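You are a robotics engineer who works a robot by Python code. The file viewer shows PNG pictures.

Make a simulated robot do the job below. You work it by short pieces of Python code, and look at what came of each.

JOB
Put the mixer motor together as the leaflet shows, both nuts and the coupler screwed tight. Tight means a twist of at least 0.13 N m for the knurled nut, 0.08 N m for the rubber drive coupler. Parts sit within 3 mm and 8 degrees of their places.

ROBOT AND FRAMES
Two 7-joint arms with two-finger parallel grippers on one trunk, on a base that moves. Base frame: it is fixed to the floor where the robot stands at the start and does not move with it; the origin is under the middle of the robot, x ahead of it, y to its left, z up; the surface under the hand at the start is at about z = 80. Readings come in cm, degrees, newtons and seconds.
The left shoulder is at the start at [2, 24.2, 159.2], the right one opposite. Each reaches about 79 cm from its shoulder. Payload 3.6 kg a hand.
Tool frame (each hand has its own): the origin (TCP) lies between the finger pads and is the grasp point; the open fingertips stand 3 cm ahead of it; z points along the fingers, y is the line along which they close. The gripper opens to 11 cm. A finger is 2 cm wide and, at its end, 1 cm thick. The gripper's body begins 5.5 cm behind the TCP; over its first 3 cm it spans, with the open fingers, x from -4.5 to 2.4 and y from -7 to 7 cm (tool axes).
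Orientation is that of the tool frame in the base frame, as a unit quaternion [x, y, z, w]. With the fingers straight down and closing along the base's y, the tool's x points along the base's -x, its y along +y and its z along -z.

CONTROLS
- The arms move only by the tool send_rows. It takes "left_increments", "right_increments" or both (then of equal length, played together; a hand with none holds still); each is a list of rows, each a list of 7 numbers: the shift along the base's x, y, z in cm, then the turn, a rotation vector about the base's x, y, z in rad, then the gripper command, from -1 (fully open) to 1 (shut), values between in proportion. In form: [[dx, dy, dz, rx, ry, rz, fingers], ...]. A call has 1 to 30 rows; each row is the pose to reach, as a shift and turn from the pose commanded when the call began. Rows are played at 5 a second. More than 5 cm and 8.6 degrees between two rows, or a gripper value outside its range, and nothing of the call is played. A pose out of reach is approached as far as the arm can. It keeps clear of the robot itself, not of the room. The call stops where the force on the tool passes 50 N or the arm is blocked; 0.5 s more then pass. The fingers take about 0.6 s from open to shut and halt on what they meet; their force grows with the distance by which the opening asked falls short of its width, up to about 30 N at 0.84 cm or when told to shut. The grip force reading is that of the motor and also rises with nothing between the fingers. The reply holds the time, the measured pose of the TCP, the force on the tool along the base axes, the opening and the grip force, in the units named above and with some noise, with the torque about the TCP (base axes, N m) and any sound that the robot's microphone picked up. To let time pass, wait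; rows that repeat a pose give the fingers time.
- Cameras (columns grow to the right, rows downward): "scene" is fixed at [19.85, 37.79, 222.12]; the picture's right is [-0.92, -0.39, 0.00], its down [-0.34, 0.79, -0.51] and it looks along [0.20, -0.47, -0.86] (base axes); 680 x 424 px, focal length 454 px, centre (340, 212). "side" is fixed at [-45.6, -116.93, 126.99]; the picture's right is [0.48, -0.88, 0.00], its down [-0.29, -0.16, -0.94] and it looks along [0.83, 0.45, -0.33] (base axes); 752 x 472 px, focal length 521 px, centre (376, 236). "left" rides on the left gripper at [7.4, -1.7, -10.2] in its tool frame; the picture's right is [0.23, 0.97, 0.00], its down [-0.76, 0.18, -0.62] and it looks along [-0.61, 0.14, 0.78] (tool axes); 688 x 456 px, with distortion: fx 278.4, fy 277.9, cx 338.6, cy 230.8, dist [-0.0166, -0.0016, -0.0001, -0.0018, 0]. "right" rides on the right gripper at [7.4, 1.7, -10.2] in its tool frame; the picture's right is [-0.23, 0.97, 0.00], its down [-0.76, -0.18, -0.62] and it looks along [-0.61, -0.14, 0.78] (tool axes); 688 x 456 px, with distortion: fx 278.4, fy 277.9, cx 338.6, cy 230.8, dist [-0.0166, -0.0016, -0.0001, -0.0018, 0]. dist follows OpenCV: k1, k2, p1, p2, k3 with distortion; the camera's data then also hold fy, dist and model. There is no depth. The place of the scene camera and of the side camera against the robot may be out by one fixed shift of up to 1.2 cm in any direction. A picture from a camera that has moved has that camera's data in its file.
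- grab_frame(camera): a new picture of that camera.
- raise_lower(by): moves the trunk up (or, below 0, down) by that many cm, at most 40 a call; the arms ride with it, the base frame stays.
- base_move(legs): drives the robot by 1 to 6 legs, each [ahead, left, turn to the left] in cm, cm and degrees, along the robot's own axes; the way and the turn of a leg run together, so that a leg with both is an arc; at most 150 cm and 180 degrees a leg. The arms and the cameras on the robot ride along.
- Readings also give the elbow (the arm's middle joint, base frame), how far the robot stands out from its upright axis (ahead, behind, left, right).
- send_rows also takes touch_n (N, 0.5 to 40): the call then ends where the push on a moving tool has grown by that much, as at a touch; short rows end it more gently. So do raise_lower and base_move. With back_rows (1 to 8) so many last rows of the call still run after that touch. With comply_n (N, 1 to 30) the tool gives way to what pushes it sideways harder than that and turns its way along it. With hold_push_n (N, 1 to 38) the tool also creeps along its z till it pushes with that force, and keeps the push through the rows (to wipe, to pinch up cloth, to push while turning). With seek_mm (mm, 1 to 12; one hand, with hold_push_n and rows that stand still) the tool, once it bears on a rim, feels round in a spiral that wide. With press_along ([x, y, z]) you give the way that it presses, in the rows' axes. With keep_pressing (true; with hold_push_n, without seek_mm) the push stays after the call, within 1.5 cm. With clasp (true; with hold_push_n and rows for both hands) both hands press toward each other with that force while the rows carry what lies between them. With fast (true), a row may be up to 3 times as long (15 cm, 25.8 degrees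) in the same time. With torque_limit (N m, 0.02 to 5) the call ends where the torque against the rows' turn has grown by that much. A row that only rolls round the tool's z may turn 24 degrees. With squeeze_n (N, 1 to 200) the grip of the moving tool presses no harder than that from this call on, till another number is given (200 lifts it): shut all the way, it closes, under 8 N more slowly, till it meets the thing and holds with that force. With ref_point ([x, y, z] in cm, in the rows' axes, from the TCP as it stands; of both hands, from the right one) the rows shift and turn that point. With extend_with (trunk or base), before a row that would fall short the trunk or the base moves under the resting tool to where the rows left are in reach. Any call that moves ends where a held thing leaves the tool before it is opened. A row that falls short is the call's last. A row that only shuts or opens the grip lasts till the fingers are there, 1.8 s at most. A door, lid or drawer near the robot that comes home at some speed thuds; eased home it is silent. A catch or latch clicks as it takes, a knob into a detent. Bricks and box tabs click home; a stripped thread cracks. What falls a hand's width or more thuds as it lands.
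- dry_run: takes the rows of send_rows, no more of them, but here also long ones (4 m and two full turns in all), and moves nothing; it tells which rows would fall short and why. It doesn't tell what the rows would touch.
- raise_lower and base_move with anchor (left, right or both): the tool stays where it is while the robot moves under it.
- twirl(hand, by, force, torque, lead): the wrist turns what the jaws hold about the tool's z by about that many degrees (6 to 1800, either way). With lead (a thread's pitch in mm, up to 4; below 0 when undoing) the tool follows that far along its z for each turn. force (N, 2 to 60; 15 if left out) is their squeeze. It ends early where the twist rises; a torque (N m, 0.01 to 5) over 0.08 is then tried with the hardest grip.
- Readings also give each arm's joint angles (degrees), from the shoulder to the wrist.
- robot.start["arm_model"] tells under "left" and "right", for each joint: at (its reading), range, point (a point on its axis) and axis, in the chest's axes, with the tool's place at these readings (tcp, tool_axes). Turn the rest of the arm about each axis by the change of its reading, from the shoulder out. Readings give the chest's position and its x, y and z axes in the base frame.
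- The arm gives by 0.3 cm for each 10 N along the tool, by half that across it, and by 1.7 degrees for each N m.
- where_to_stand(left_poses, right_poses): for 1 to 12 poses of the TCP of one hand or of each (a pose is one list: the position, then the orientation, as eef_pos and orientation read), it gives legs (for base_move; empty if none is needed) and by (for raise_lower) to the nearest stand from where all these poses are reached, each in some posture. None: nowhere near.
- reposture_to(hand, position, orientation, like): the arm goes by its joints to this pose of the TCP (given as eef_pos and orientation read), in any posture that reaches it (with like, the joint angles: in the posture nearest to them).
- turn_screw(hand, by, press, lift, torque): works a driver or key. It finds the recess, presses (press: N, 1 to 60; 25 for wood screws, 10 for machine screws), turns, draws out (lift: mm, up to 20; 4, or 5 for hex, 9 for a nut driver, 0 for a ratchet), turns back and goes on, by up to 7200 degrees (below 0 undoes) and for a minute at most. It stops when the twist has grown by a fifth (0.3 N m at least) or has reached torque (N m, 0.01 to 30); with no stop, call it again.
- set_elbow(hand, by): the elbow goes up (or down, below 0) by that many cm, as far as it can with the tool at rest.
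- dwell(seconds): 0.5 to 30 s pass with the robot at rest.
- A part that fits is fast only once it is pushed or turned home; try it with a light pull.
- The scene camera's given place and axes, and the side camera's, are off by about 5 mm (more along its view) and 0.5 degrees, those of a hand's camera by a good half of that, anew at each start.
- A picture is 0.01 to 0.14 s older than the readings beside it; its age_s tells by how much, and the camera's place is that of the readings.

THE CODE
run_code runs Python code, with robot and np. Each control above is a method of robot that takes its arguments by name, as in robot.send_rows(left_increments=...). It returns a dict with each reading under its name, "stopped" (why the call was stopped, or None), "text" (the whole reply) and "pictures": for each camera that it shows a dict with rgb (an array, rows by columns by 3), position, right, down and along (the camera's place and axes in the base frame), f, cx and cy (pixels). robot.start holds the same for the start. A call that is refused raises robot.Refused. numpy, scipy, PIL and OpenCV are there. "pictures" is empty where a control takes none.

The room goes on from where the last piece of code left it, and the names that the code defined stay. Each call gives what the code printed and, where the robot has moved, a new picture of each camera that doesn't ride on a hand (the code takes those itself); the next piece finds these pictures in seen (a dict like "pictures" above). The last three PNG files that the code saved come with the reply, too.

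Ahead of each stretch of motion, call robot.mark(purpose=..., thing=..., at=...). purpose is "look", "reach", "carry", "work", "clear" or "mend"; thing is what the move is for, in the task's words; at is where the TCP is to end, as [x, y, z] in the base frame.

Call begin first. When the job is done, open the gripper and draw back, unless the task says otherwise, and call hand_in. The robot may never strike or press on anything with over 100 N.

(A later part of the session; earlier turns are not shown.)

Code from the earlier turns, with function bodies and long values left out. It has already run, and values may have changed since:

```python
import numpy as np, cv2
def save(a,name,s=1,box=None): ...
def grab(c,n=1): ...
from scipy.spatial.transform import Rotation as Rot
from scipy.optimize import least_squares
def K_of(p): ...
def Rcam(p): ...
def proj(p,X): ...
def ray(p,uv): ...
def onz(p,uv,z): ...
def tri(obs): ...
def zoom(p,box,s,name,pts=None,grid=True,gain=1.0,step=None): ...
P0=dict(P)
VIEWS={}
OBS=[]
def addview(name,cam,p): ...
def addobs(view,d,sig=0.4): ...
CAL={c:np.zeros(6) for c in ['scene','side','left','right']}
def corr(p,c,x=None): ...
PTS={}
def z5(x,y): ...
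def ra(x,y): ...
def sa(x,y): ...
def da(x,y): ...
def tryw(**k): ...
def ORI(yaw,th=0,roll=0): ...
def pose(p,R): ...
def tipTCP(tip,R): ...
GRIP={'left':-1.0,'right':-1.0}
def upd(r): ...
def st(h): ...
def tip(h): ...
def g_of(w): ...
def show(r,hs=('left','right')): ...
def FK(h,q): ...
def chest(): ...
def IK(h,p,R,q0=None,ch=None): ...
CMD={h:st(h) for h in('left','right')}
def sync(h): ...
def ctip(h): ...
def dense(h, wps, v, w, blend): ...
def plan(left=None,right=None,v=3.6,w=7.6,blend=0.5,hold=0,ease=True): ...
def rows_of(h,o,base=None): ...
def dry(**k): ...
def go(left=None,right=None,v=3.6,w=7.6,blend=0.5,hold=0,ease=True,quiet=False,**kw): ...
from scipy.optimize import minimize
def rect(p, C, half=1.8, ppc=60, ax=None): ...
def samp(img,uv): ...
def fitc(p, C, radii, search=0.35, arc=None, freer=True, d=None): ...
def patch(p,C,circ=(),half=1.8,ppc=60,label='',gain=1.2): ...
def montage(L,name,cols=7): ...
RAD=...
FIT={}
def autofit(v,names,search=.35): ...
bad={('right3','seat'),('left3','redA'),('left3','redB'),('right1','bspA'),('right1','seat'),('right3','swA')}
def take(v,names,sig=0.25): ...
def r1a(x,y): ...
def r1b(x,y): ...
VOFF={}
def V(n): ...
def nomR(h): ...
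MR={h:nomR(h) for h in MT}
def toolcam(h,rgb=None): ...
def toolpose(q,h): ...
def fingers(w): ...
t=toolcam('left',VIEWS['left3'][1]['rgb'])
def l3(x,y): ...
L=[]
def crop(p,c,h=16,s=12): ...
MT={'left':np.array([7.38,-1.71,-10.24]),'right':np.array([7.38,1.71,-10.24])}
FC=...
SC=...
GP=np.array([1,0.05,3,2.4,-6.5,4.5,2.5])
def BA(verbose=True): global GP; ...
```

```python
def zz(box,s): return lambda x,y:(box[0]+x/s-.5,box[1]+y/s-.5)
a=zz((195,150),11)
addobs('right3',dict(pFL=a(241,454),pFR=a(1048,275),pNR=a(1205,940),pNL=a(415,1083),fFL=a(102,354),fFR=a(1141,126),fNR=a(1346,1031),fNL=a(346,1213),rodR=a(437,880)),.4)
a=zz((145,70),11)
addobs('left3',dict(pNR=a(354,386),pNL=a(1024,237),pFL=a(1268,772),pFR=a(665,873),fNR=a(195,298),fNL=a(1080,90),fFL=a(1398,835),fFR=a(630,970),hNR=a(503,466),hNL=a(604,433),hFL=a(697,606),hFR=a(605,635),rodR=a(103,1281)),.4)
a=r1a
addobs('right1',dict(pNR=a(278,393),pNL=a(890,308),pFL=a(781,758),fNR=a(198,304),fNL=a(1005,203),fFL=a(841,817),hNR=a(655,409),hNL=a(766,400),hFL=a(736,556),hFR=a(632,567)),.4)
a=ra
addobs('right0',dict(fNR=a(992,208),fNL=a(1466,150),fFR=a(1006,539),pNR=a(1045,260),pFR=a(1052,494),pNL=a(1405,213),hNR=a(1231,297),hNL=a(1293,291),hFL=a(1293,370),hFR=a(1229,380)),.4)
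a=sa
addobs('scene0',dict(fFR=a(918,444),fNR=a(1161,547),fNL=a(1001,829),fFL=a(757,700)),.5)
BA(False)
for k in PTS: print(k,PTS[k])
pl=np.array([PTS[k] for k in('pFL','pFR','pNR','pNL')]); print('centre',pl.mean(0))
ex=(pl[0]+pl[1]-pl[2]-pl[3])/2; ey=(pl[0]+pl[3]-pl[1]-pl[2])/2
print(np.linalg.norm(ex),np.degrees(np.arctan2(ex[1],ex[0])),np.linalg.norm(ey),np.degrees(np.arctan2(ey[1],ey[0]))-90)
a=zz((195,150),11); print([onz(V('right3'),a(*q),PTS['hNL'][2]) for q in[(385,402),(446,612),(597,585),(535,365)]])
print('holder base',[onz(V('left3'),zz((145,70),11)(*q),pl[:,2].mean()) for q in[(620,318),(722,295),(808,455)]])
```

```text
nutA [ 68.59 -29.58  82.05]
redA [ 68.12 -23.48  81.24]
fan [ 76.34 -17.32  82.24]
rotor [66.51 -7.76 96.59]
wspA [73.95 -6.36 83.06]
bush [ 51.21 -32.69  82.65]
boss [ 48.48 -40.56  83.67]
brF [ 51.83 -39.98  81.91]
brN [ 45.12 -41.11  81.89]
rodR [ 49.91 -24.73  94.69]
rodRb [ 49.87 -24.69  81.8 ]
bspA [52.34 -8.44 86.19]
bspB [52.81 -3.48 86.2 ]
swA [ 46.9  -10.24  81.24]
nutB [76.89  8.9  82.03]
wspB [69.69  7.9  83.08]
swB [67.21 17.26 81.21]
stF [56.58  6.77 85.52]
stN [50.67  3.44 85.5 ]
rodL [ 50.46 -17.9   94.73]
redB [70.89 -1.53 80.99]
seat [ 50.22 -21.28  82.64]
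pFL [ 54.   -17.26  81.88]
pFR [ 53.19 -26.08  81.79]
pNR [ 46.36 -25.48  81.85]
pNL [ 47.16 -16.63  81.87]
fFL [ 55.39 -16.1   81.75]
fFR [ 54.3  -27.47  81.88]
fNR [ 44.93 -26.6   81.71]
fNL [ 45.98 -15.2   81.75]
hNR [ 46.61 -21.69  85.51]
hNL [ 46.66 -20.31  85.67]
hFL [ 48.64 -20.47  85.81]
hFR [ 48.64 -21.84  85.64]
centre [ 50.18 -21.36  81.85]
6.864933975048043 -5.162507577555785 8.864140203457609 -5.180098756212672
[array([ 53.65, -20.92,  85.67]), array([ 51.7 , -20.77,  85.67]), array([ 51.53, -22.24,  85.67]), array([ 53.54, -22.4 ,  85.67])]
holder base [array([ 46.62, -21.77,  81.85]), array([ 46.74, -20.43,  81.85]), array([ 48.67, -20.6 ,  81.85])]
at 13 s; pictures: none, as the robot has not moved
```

```python
t=toolcam('right')
def onpl(p,uv,n,d):
    r=ray(p,uv); n=np.array(n,float); return p['position']+r*(d-n@p['position'])/(n@r)
print([onpl(t,(u/2,v/2),[1,0,0],2.37) for u,v in[(1094,503),(273,628),(1205,637),(188,762),(1160,661),(215,769)]])
C0=np.array([50.19,-21.33,81.8]); MY=-5.17
U=np.array([np.cos(np.radians(MY)),np.sin(np.radians(MY)),0]); W=np.array([-U[1],U[0],0]); Z=np.array([0,0,1.])
def dirv(a): return np.array([np.cos(np.radians(a)),np.sin(np.radians(a)),0])
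RB=ORI(180+MY,-25)
tb=PTS['bush']+0.6*U-0.18*Z
dry(right=[(tb+[0,0,3],RB,g_of(3.6)),(tb,None,None),(tb+[-4,3,8],None,None),(C0+0.6*U+[-4,0,8],None,None),(C0+0.6*U+1.5*Z,None,None)])
q=None
for t_ in (tb,C0+0.6*U+1.5*Z): q,e,el=IK('right',tipTCP(t_,RB),RB,q); print(q,e,el)
```

```text
[array([ 2.37,  5.39, -5.69]), array([ 2.37, -5.28, -5.64]), array([ 2.37,  5.39, -7.44]), array([ 2.37, -5.25, -7.48]), array([ 2.37,  4.91, -7.6 ]), array([ 2.37, -4.78, -7.59])]
14 rows; every row is in reach
[ 11.07   4.23 -11.01  65.15 163.    58.82   1.58] 0.0012888227667378041 [ 15.83 -35.64 112.93]
[ 11.25  -6.93 -16.31  63.68 147.27  62.14  12.19] 0.0003922649072148221 [ 15.8  -29.31 113.22]
at 13 s; pictures: scene, side
```

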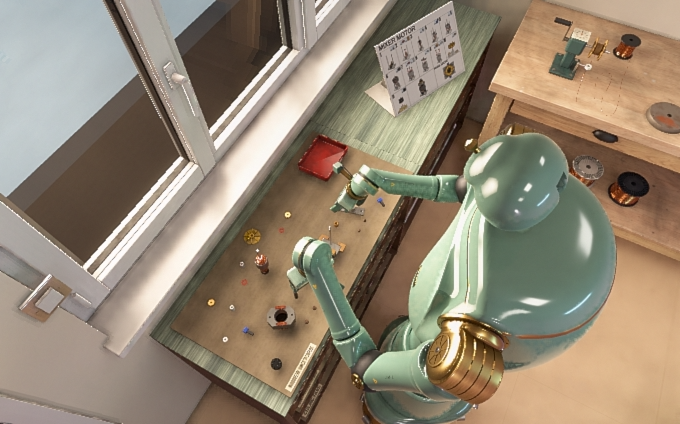

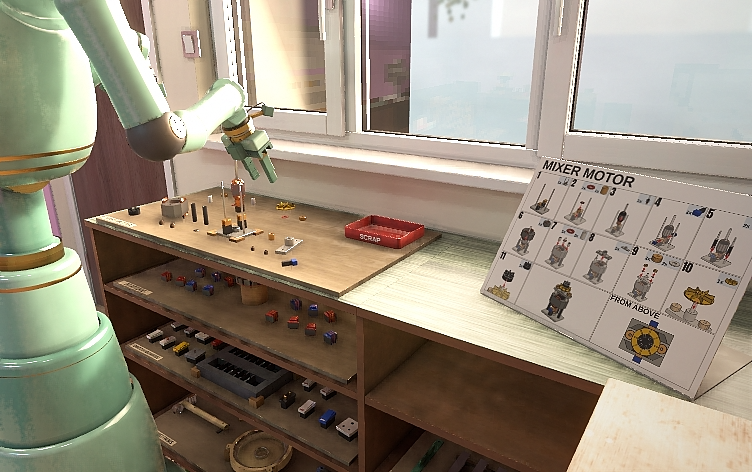

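```python
NV=[10]; Q={}
def look(h,n=6,rebase=True,name=None):
    NV[0]+=1; nm=name or f'{h}{NV[0]}'; addview(nm,h,grab(h,n)); q=V(nm); q['name']=nm; Q[h]=q
    p,R=toolpose(q,h); q['tip']=p+3*R[:,2]; q['R']=R
    d=q['tip']-ctip(h); dr=Rot.from_matrix(R@CMD[h][1].T).as_rotvec()
    if rebase:
        R2=Rot.from_rotvec(dr*(1 if np.degrees(np.linalg.norm(dr))>0.5 else 0.3)).as_matrix()@CMD[h][1]
        CMD[h]=(q['tip']-3*R2[:,2],R2)
    print(nm,'tip',q['tip'],'vs cmd',d,np.degrees(dr))
    return q
def fingersW(q,w): return (fingers(w+0.12)-[0,0,3])@q['R'].T+q['tip']
look('right',1)
robot.mark(purpose="reach",thing="bronze bush",at=list(tipTCP(tb,RB)))
r=go(right=[(tb+[0,0,1.8],RB,g_of(3.4))])
q=look('right')
c,rs,s=fitc(q,PTS['bush'],RAD['bush']); print(c,rs,s)
montage([patch(q,c,[(c,rs)],half=3,ppc=100)],'a.png'); save(q['rgb'],'b.png',2)
```

```text
right11 tip [ 50.43 -32.57  97.12] vs cmd [-0.07  0.13  0.12] [-0.17 -0.21 -0.2 ]
t 14.6 stopped: None
  right tcp [ 50.6  -32.51  86.74] tip [ 51.86 -32.62  84.02] z [ 0.42 -0.04 -0.91] y [-0.09 -1.    0.  ] F [0.1, -0.2, -0.5] T [-0.02, -0.01, -0.01] w 3.49 gf 0.0 
     q [9.9, 5.5, -12.3, 70.5, 162.4, 63.5, 1.2] elb [15.51, -36.21, 112.56]
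  | right joints allow a turn about the tool's z of: [40.0, -180.0]
  err right [ 0.05  0.12 -0.25] [-0.05  0.02  0.11]
right12 tip [ 51.87 -32.67  84.14] vs cmd [ 0.05  0.07 -0.13] [-0.01 -0.12 -0.01]
[ 51.24 -32.59  82.65] [0.4  0.81] 11.156083345263784
at 15 s; pictures: scene, side, a.png, b.png
```

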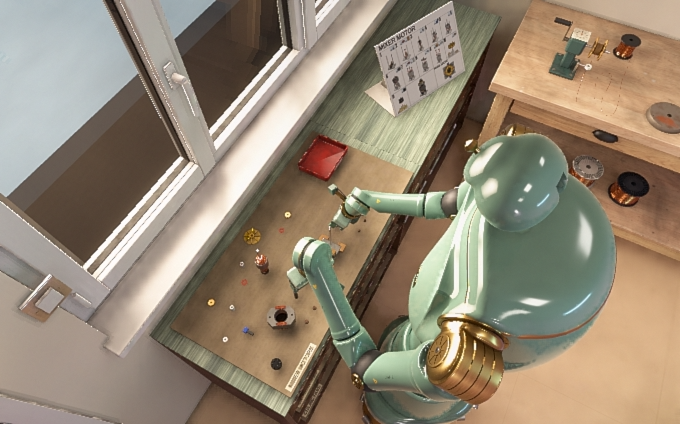

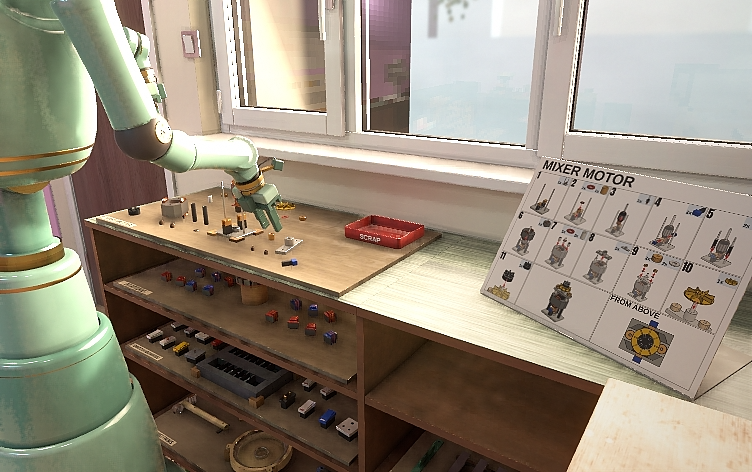

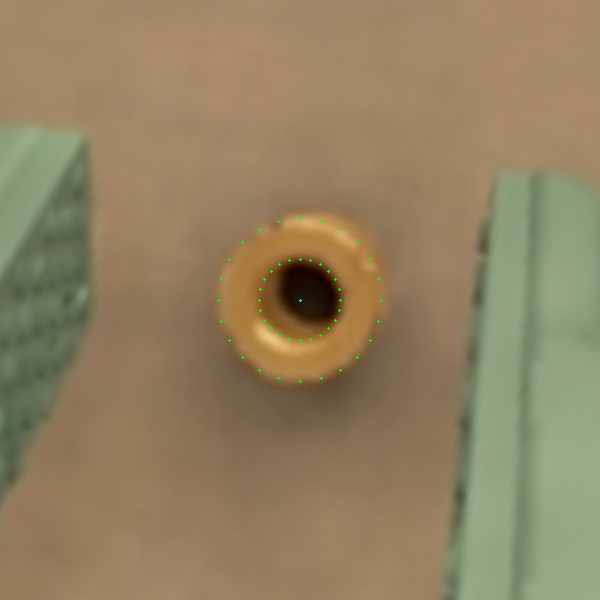

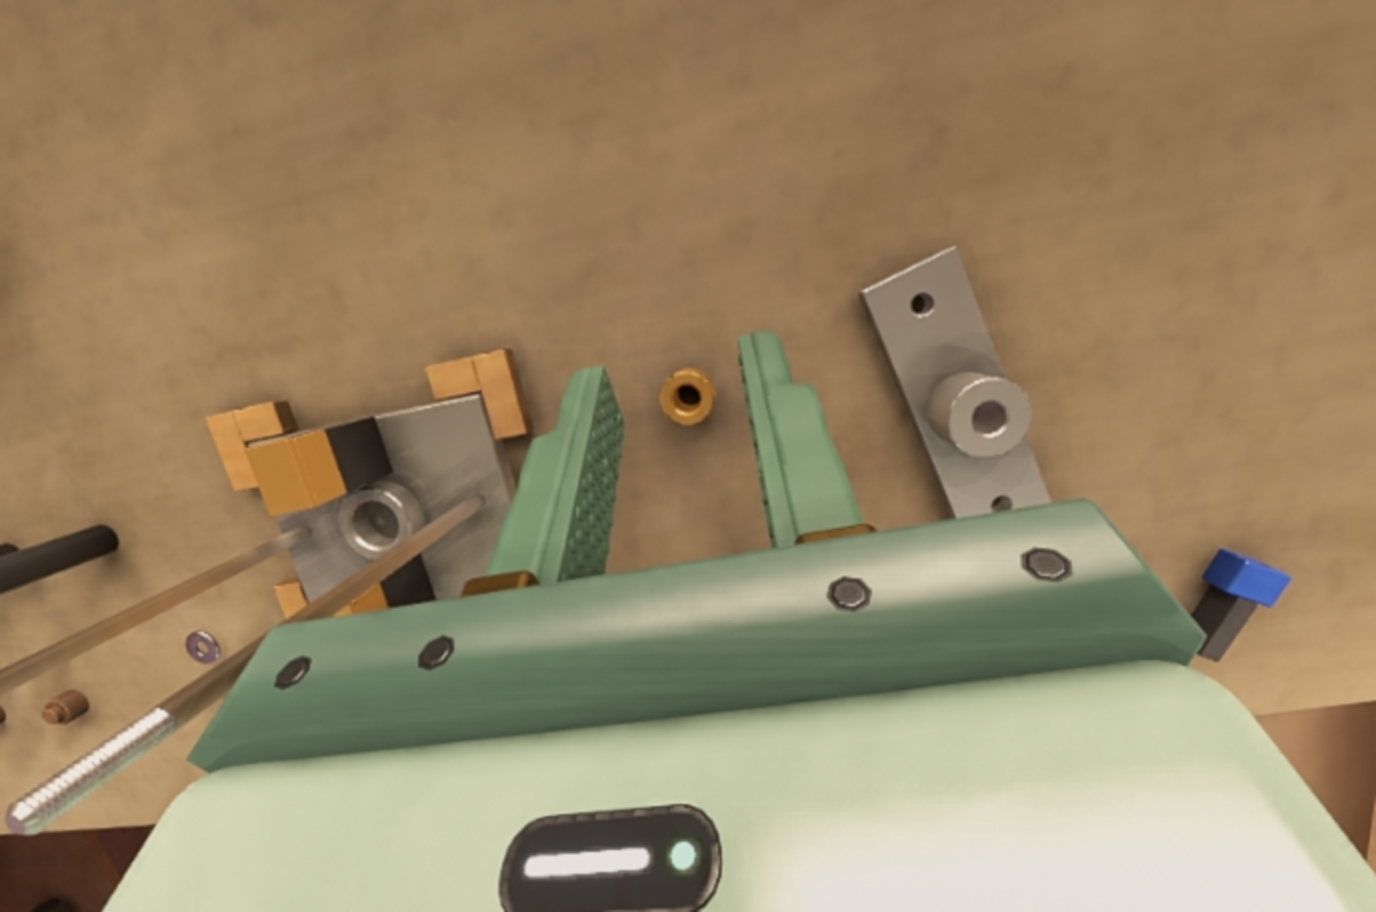

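```python
nm=q['name']
L=autofit(nm,['bush','boss','brF','seat']); take(nm,['bush','boss','brF','seat'],.5)
tg=c+0.6*U-0.18*Z
r=go(right=[(tg,RB,g_of(2.6))],v=1.2,quiet=True)
GRIP['right']=1.0
r=go(right=[(None,None,1.0)],ease=False,hold=1,squeeze_n=8)
q=look('right')
c2,rs,s=fitc(q,PTS['bush'],RAD['bush']); print(c2,rs,s,'in tool',q['R'].T@(c2-q['tip']))
L.append(patch(q,c2,[(c2,rs)],half=1.6)); montage(L,'a.png')
zoom(q,(180,150,460,330),5,'b.png',gain=1.3)
```

```text
t 17.3 stopped: None
  right tcp [ 50.65 -32.54  85.09] tip [ 51.92 -32.65  82.37] z [ 0.42 -0.04 -0.91] y [-0.09 -1.   -0.  ] F [-1.0, -0.4, 1.1] T [0.01, 0.03, 0.01] w 1.52 gf 8.7 
     q [10.9, 3.3, -9.7, 65.5, 162.3, 59.1, 0.4] elb [16.11, -35.32, 112.97]
  | right joints allow a turn about the tool's z of: [40.0, -180.0]
  err right [ 0.08 -0.01 -0.1 ] [ 0.08 -0.1   0.02]
right13 tip [ 51.93 -32.59  82.55] vs cmd [0.09 0.05 0.08] [ 0.09 -0.12  0.04]
[ 51.18 -32.48  82.65] [0.41 0.76] 9.599646356522578 in tool [-0.64 -0.04 -0.41]
at 17 s; pictures: scene, side, a.png, b.png
```

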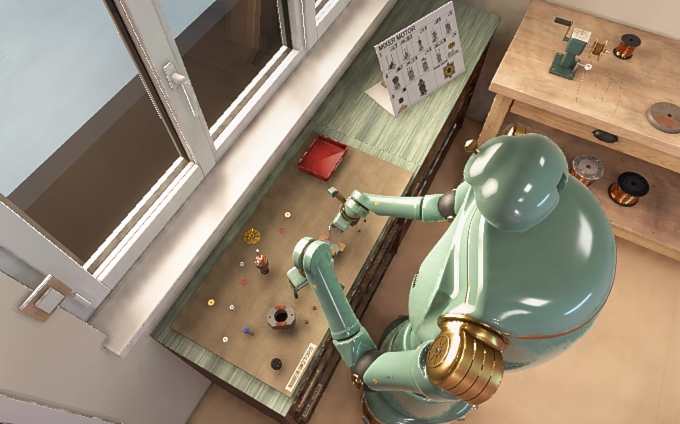

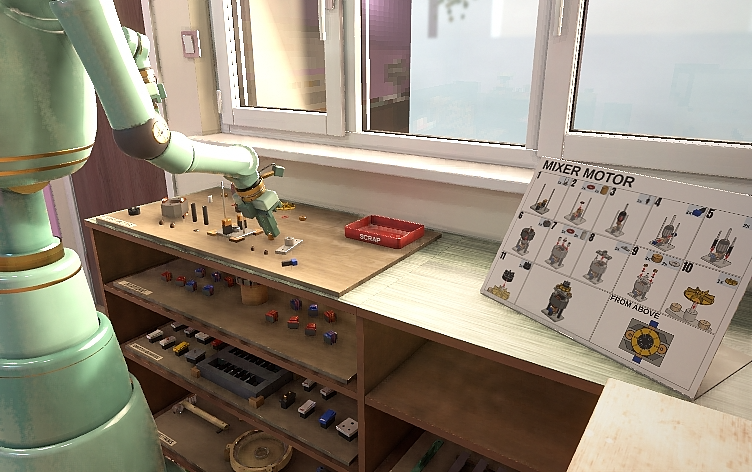

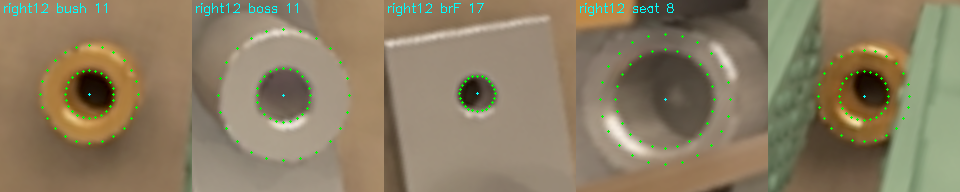

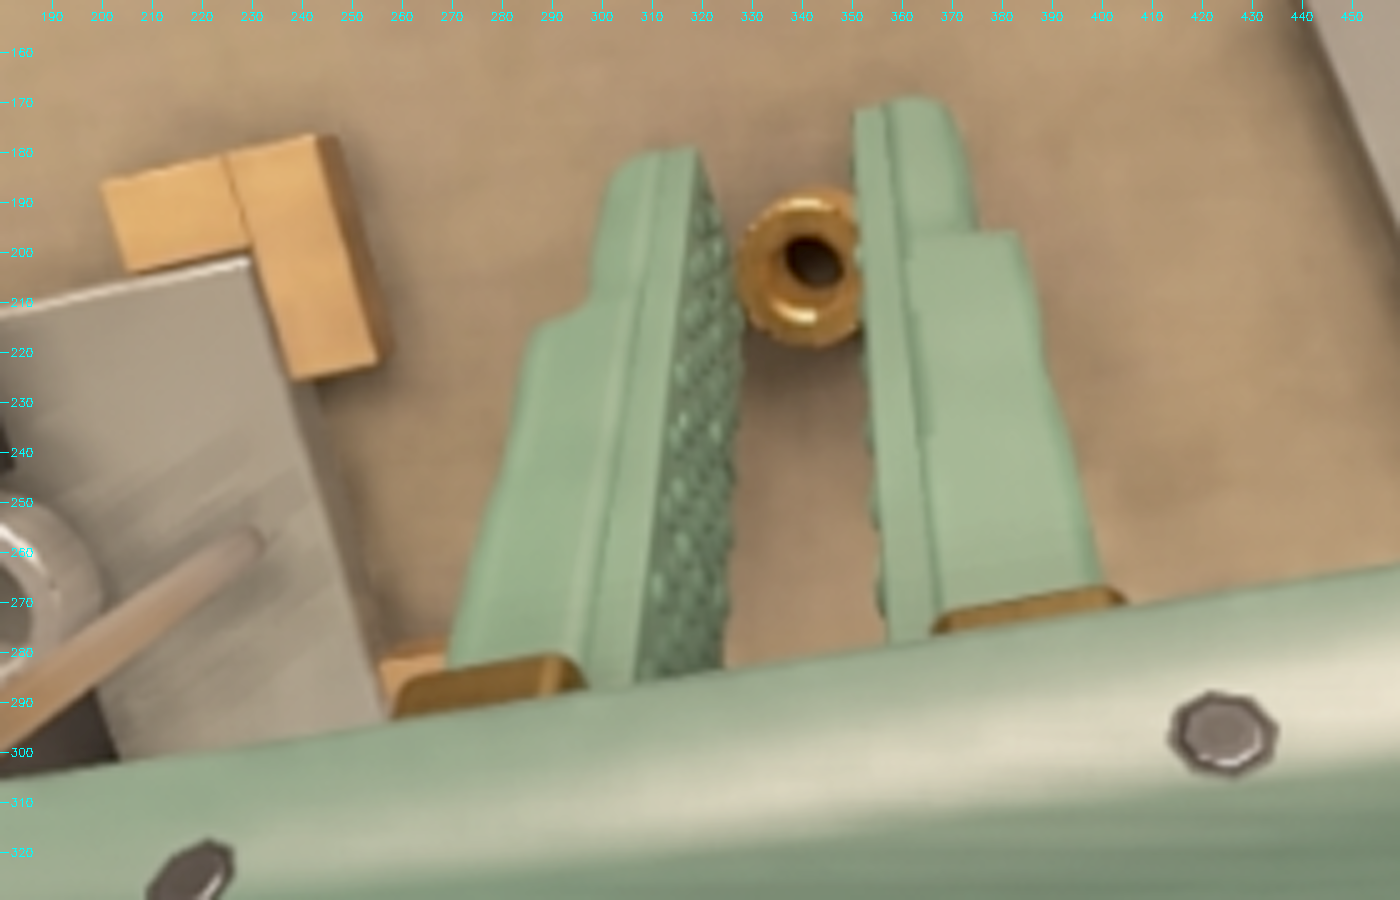

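```python
offb=c2-q['tip']; print(offb)
robot.mark(purpose="carry",thing="bronze bush",at=list(tipTCP(C0+1.6*Z-offb,RB)))
t0=ctip('right')
r=go(right=[(t0+[-0.3,0,2],None,None),([47.0,-30,88.5],None,None),(C0-3.2*U+7.3*Z,None,None),(C0+0.72*U+5.6*Z,RB,None)],v=2.6,blend=0.5)
q=look('right')
zb=q['tip'][2]+offb[2]
cb,rs,s=fitc(q,q['tip']+offb,RAD['bush'],arc=[(0,230),(310,360)]); print('bush',cb,rs,s,cb-q['tip'])
def box(c,hx,hy,z,n=12):
    a=np.linspace(-1,1,n); return np.array([[*(c+s*hx*U+t*hy*W)[:2],z] for s in(-1,1) for t in a]+[[*(c+t*hx*U+s*hy*W)[:2],z] for s in(-1,1) for t in a])
def circ(c,r,z=None,n=36):
    t=np.linspace(0,2*np.pi,n,endpoint=False); return np.c_[c[0]+r*np.cos(t),c[1]+r*np.sin(t),np.full(n,c[2] if z is None else z)]
def basemodel(C): return np.r_[box(C,3.44,4.44,81.83,30),box(C+2.5*U,1,.7,85.65),box(C-2.5*U,1,.7,85.65),circ(C,1.17,82.65),circ(C+3.4*W,.25,94.7,12),circ(C-3.4*W,.25,94.7,12)]
zoom(q,(230,110,450,300),7,'a.png',gain=1.3,pts=proj(q,np.r_[basemodel(C0),circ(cb,.4)])); save(q['rgb'],'b.png',2)
```

```text
[-0.75  0.11  0.1 ]
t 20.0 stopped: None
  right tcp [ 49.67 -21.45  90.22] tip [ 50.94 -21.57  87.5 ] z [ 0.42 -0.04 -0.91] y [-0.09 -1.    0.  ] F [0.1, -1.2, -0.1] T [0.01, 0.01, 0.03] w 1.52 gf 8.8 
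     q [9.4, -4.2, -19.7, 76.1, 146.4, 74.5, 7.9] elb [14.9, -30.79, 112.61]
  | right joints allow a turn about the tool's z of: [0.0, -200.0]
  err right [ 0.03 -0.17  0.1 ] [-0.03 -0.09 -0.  ]
right14 tip [ 50.81 -21.56  87.66] vs cmd [-0.1  -0.17  0.26] [ 0.06 -0.08  0.  ]
bush [ 50.22 -21.64  87.76] [0.39 0.76] 8.867992879052329 [-0.59 -0.08  0.1 ]
at 20 s; pictures: scene, side, a.png, b.png
```

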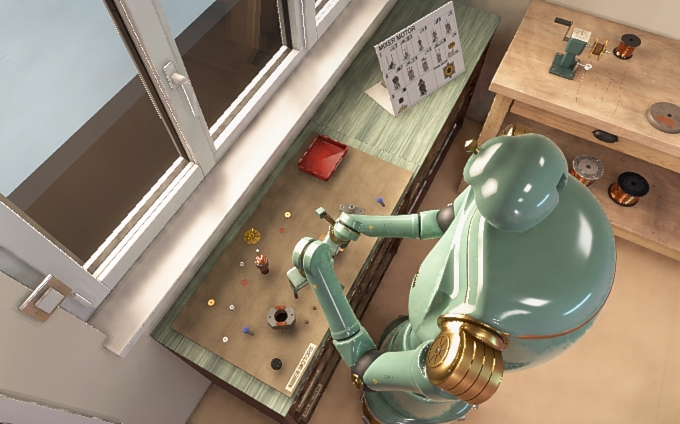

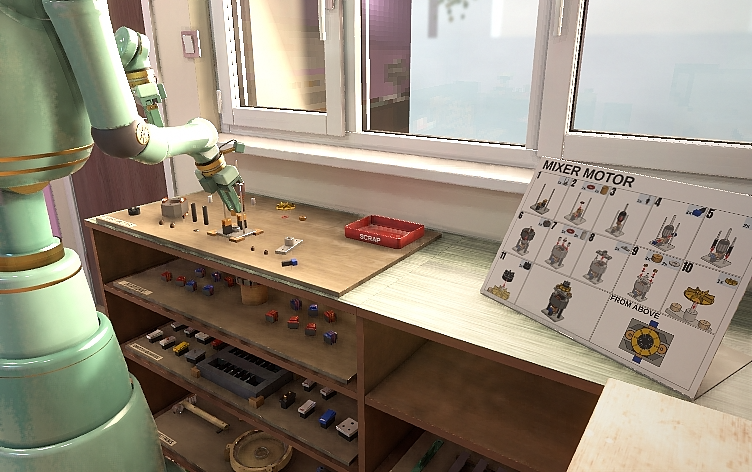

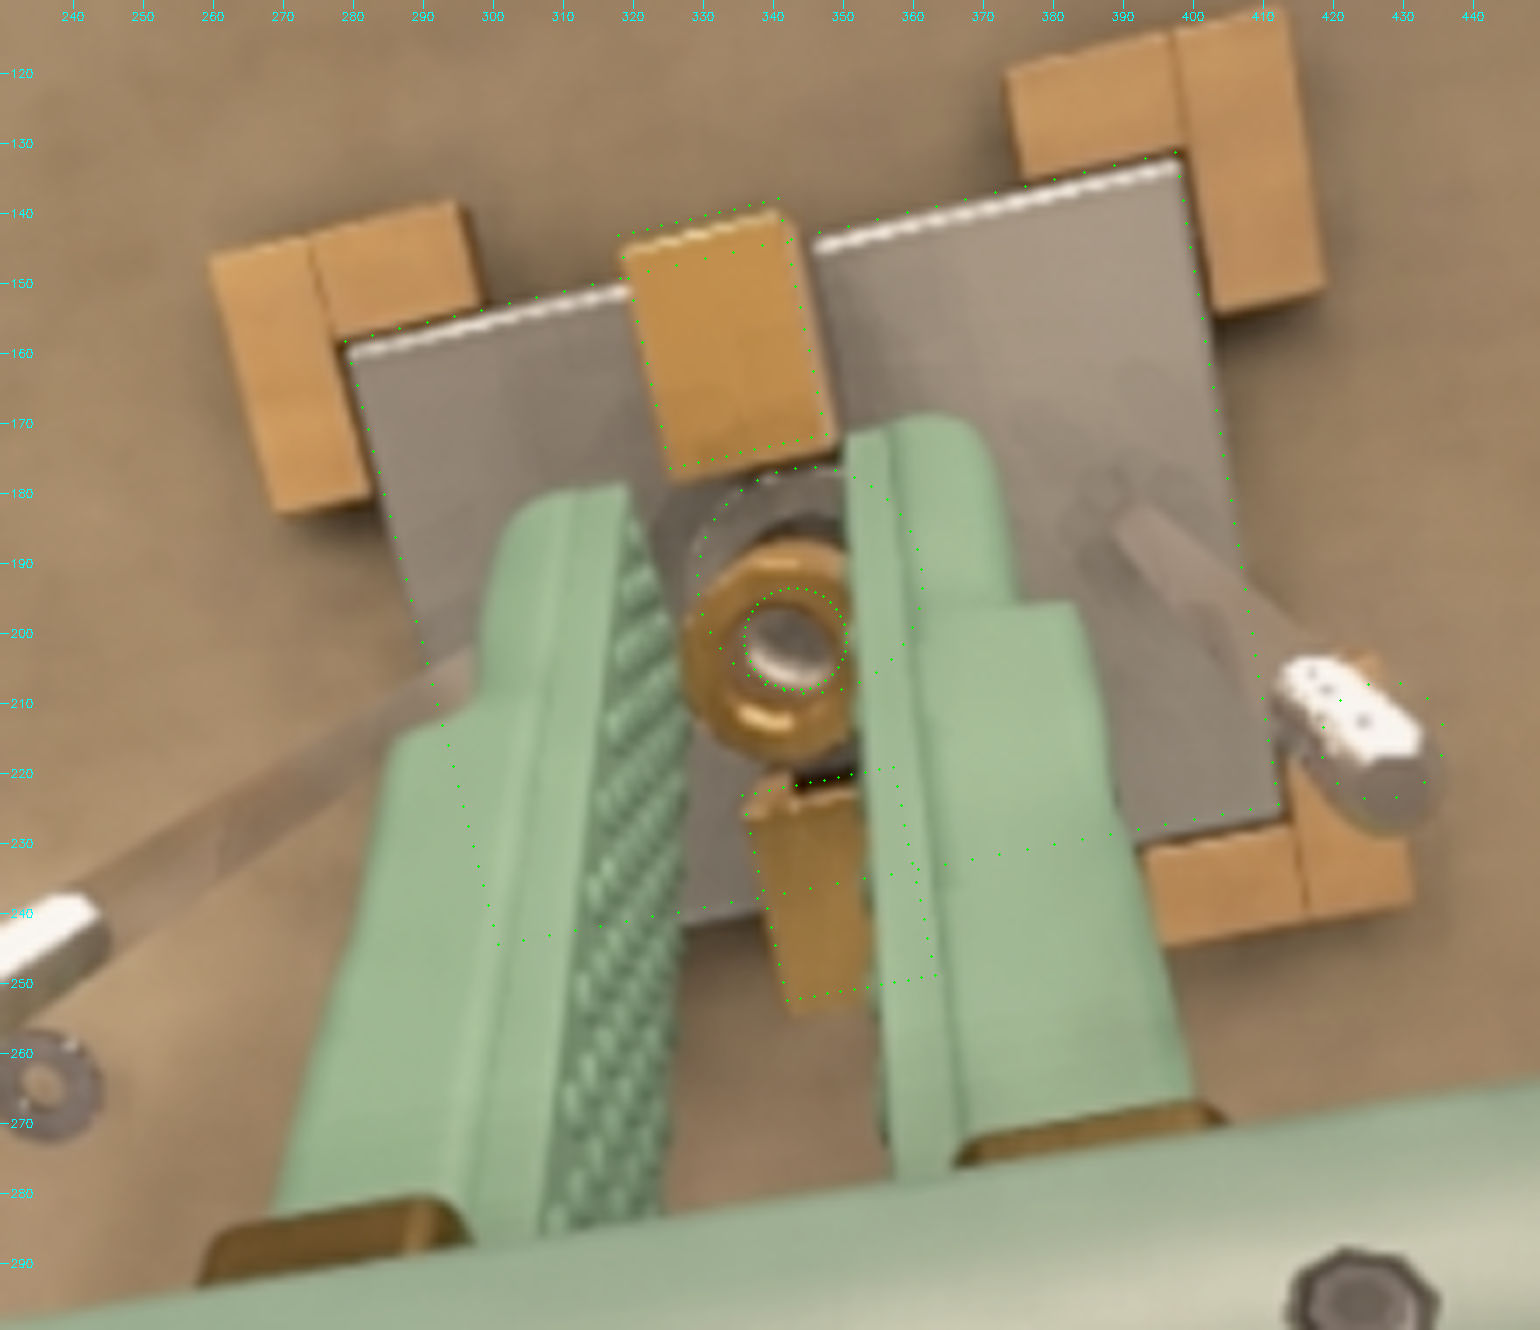

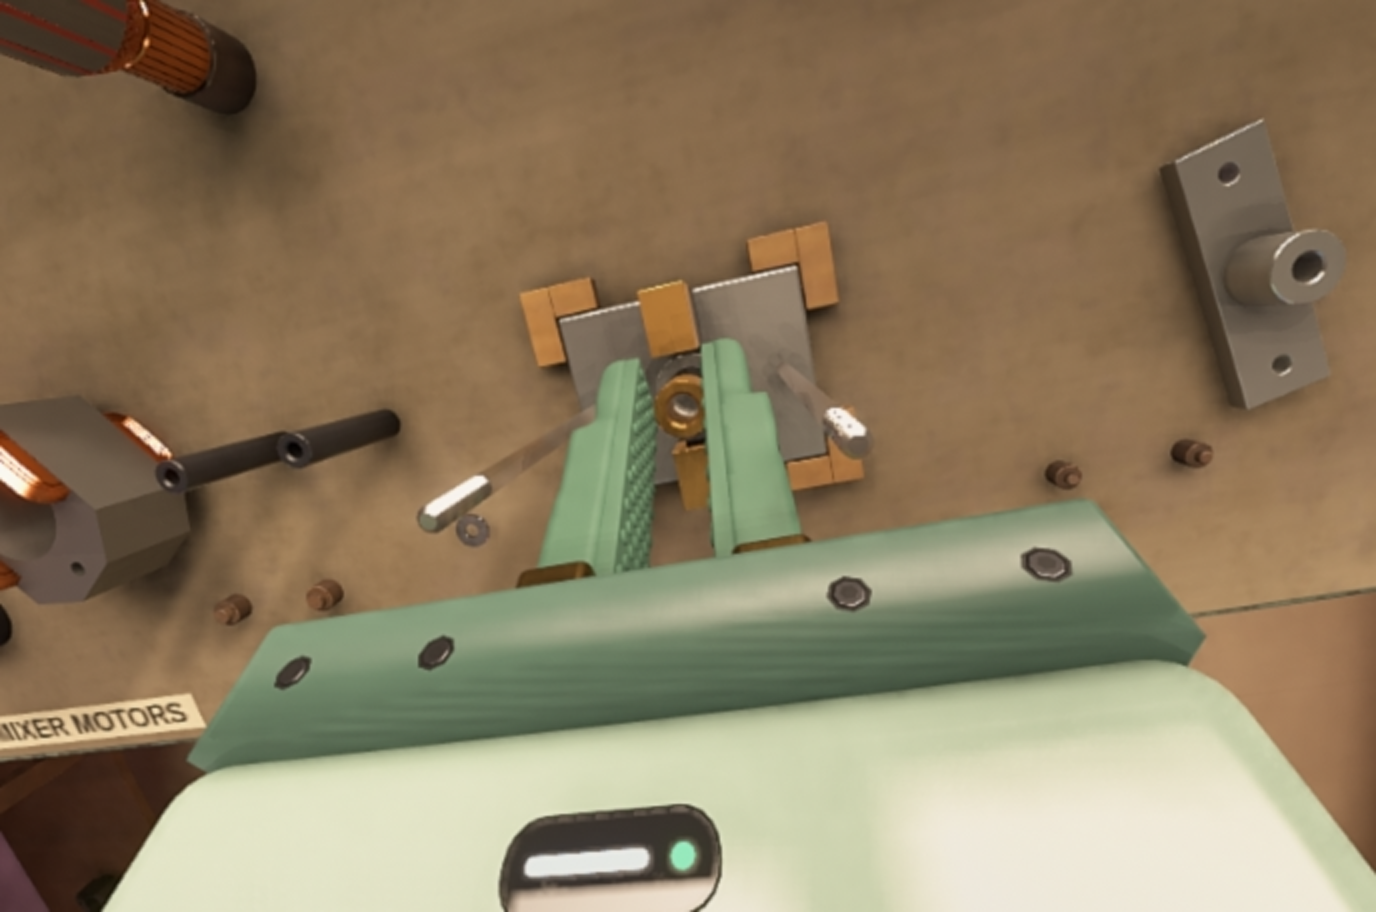

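```python
def boxE(c,hx,hy,z,n=12,ux=None,trim=.85):
    ux=U if ux is None else ux; uy=np.cross(Z,ux); a=np.linspace(-trim,trim,n); c=np.array([c[0],c[1],z])
    return np.array([[*(c+s*hx*ux+t*hy*uy),*(s*ux)] for s in(-1,1) for t in a]+[[*(c+t*hx*ux+s*hy*uy),*(s*uy)] for s in(-1,1) for t in a])
def circE(c,r,z=None,n=36):
    t=np.linspace(0,2*np.pi,n,endpoint=False); return np.c_[circ(c,r,z,n),np.cos(t),np.sin(t),0*t]
def prep(q):
    if 'up' not in q:
        a=cv2.resize(q['rgb'].astype(np.float32),None,fx=2,fy=2,interpolation=cv2.INTER_CUBIC); q['up']=np.sqrt(np.clip(a,1,255))*16
        b=q['rgb'].astype(int); q['green']=cv2.dilate(((b[...,1]>b[...,0]+6)&(b[...,1]>b[...,2]+3)).astype(np.uint8),np.ones((5,5),np.uint8))
def efit(q,model,x0,steps,grid=None,d=None,pw=0.6):
    # model(x)->N x 6 (point, normal)
    prep(q); M=model(np.array(x0,float)); uv=proj(q,M[:,:3]); ok=(uv[:,0]>3)&(uv[:,0]<684)&(uv[:,1]>3)&(uv[:,1]<452)
    ok[ok]=q['green'][uv[ok,1].round().astype(int),uv[ok,0].round().astype(int)]==0
    dd=d or 0.7*np.linalg.norm(M[:,:3].mean(0)-q['position'])/q['f']
    def f(x):
        M=model(x)[ok]; v=samp(q['up'],(proj(q,np.r_[M[:,:3]+dd*M[:,3:],M[:,:3]-dd*M[:,3:]])+.5)*2-.5); n=len(M)
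        return -np.mean(np.linalg.norm(v[:n]-v[n:],axis=1)**pw)
    x=np.array(x0,float)
    if grid:
        g=np.arange(-grid,grid+1e-6,0.05); x=min((x+np.r_[a,b,np.zeros(len(x)-2)] for a in g for b in g),key=f)
    for k in range(2):
        s=minimize(f,x,method='Nelder-Mead',options=dict(initial_simplex=np.vstack([x,x+np.diag(steps)/(k+1)]),xatol=1e-3,fatol=1e-4)); x=s.x
    return x,-s.fun,model(x)[ok]
def m1(x):
    C=C0+[x[0],x[1],0]
    return np.r_[boxE(C+2.5*U,x[3],x[2],85.65),boxE(C-2.5*U,x[3],x[2],85.65)]
x,s,M=efit(q,m1,[0,0,.72,1],[.03]*4,grid=.25); print(x,s)
def m2(x): return boxE(C0+[x[0],x[1],0],x[2],x[3],81.8,30)
x2,s,M2=efit(q,m2,[x[0],x[1],3.42,4.42],[.03]*4); print(x2,s)
def m3(x): return circE(np.array([x[0],x[1],zb]),x[2],n=60)
x3,s,M3=efit(q,m3,[*(q['tip']+offb)[:2],.8],[.03]*3); print(x3,s,x3[:2]-q['tip'][:2])
def m4(x): return circE(C0+[x[0],x[1],0],x[2],82.65,n=60)[np.r_[0:14,55:60]]
x4,s,M4=efit(q,lambda y:m4([x[0],x[1],y[0]]),[1.17],[.03]); print(x4)
zoom(q,(260,110,450,270),8,'a.png',gain=1.3,pts=proj(q,np.r_[M,M2,M3,M4][:,:3]))
```

```text
[-0.11 -0.03  0.76  1.02] 10.083845138549805
[-0.1   0.01  3.48  4.47] 10.557232856750488
[ 50.06 -21.47   0.77] 8.704240798950195 [-0.75  0.09]
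[1.4]
at 20 s; pictures: a.png
```

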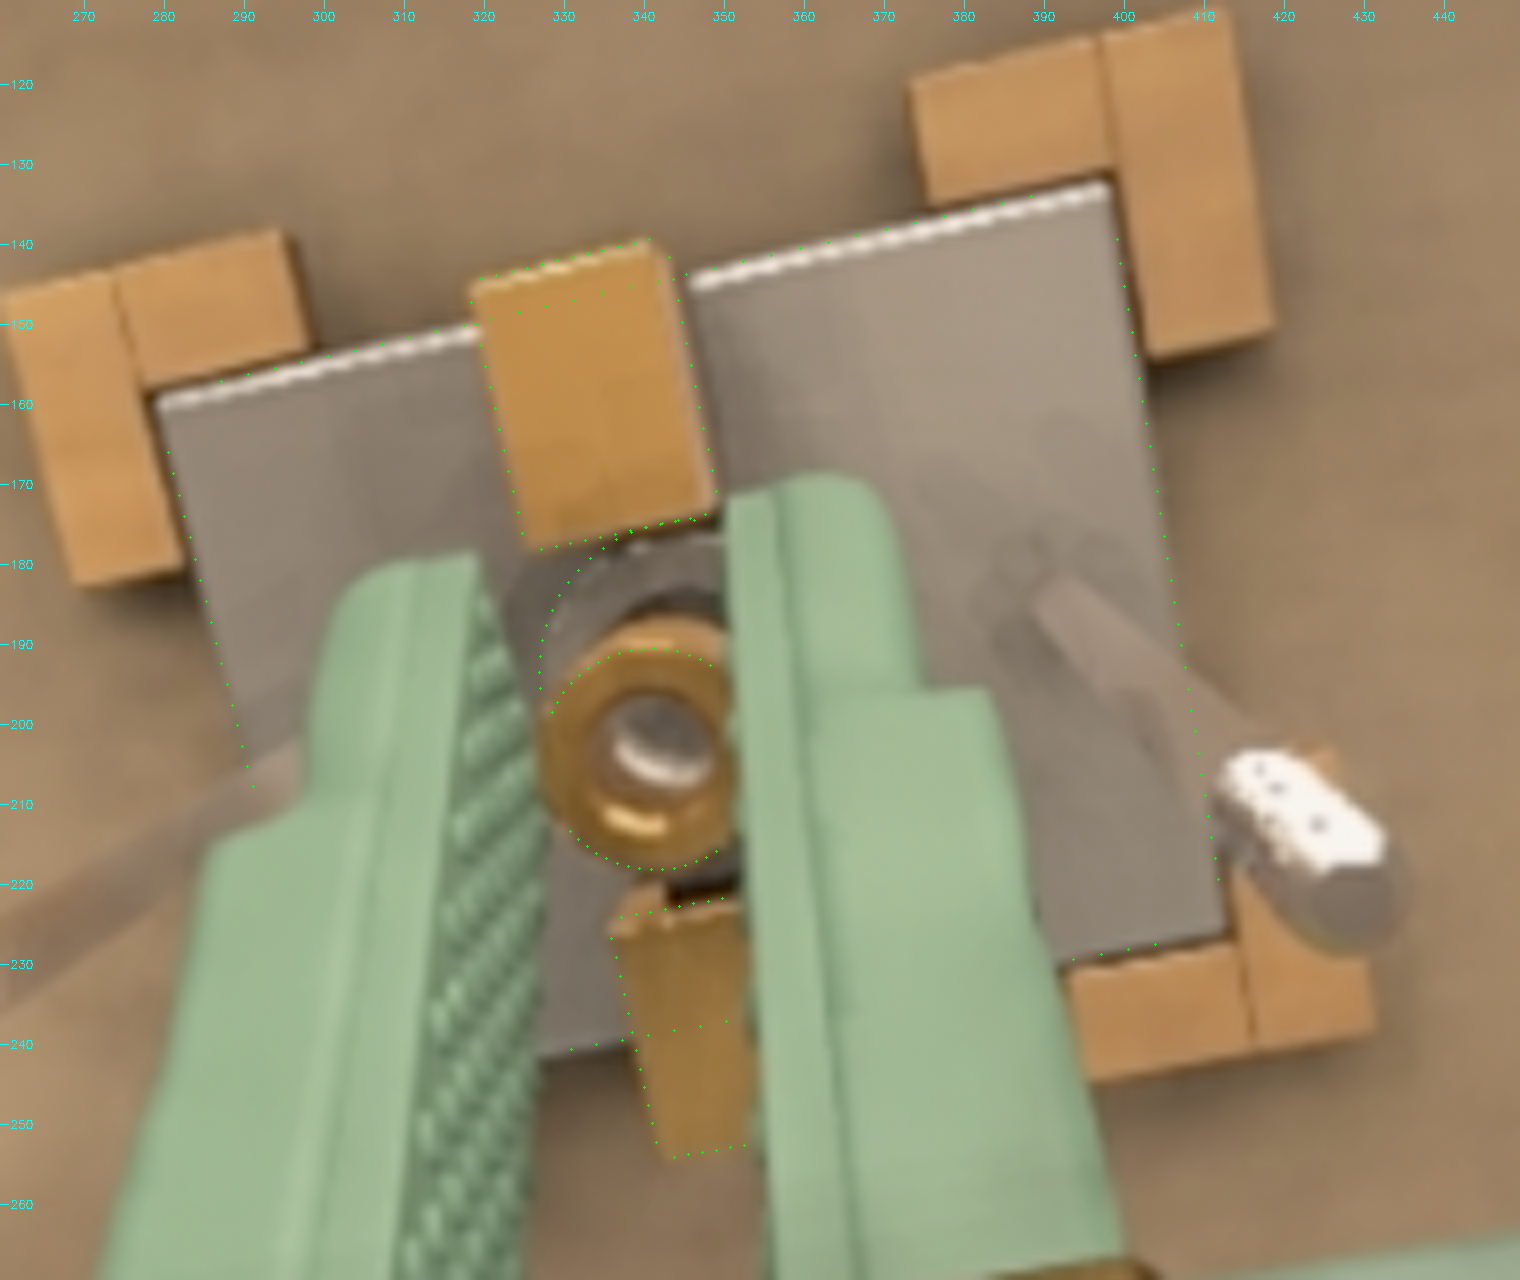

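```python
def mv(h,d,g=None,**k):
    k.setdefault('v',1.0); return go(**{h:[(ctip(h)+np.array(d,float),None,g)]},**k)
def fitbase(q,grid=.25):
    def m(x):
        C=C0+[x[0],x[1],0]
        return np.r_[boxE(C+2.5*U,1.01,.74,85.65),boxE(C-2.5*U,1.01,.74,85.65),boxE(C,3.46,4.46,81.8,24)]
    x,s,M=efit(q,m,[0,0],[.03]*2,grid=grid); return C0+[x[0],x[1],0],s,M
t0=ctip('right')+[0.02,0.13,0]
r=go(right=[(t0-0.5*Z,None,None),(t0-3.1*Z,None,None)],v=0.5,touch_n=4)
q=look('right'); Cq,s,M=fitbase(q); zb=q['tip'][2]+offb[2]
x3,s3,M3=efit(q,m3,[*(q['tip']+offb)[:2],.78],[.03]*3); print('base',Cq,s,'bush',x3,x3[:2]-q['tip'][:2],'need',Cq[:2]-x3[:2])
zoom(q,(240,90,470,290),7,'a.png',gain=1.3,pts=proj(q,np.r_[M,M3][:,:3]))
```

```text
t 22.3 stopped: None
  right tcp [ 49.62 -21.22  86.99] tip [ 50.89 -21.34  84.27] z [ 0.42 -0.04 -0.91] y [-0.09 -1.    0.  ] F [-1.1, -0.4, -0.7] T [0.03, -0.06, 0.01] w 1.52 gf 8.9 
     q [10.5, -5.9, -18.2, 67.4, 147.2, 65.6, 11.8] elb [15.7, -29.81, 113.36]
  | right joints allow a turn about the tool's z of: [0.0, -210.0]
  err right [ 0.06  0.1  -0.29] [-0.05 -0.07 -0.  ]
right15 tip [ 50.7  -21.23  84.32] vs cmd [-0.13  0.21 -0.24] [-0.06  0.02 -0.01]
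base [ 50.09 -21.23  81.8 ] 10.538090705871582 bush [ 49.96 -21.09   0.78] [-0.74  0.14] need [ 0.14 -0.14]
at 22 s; pictures: scene, side, a.png
```

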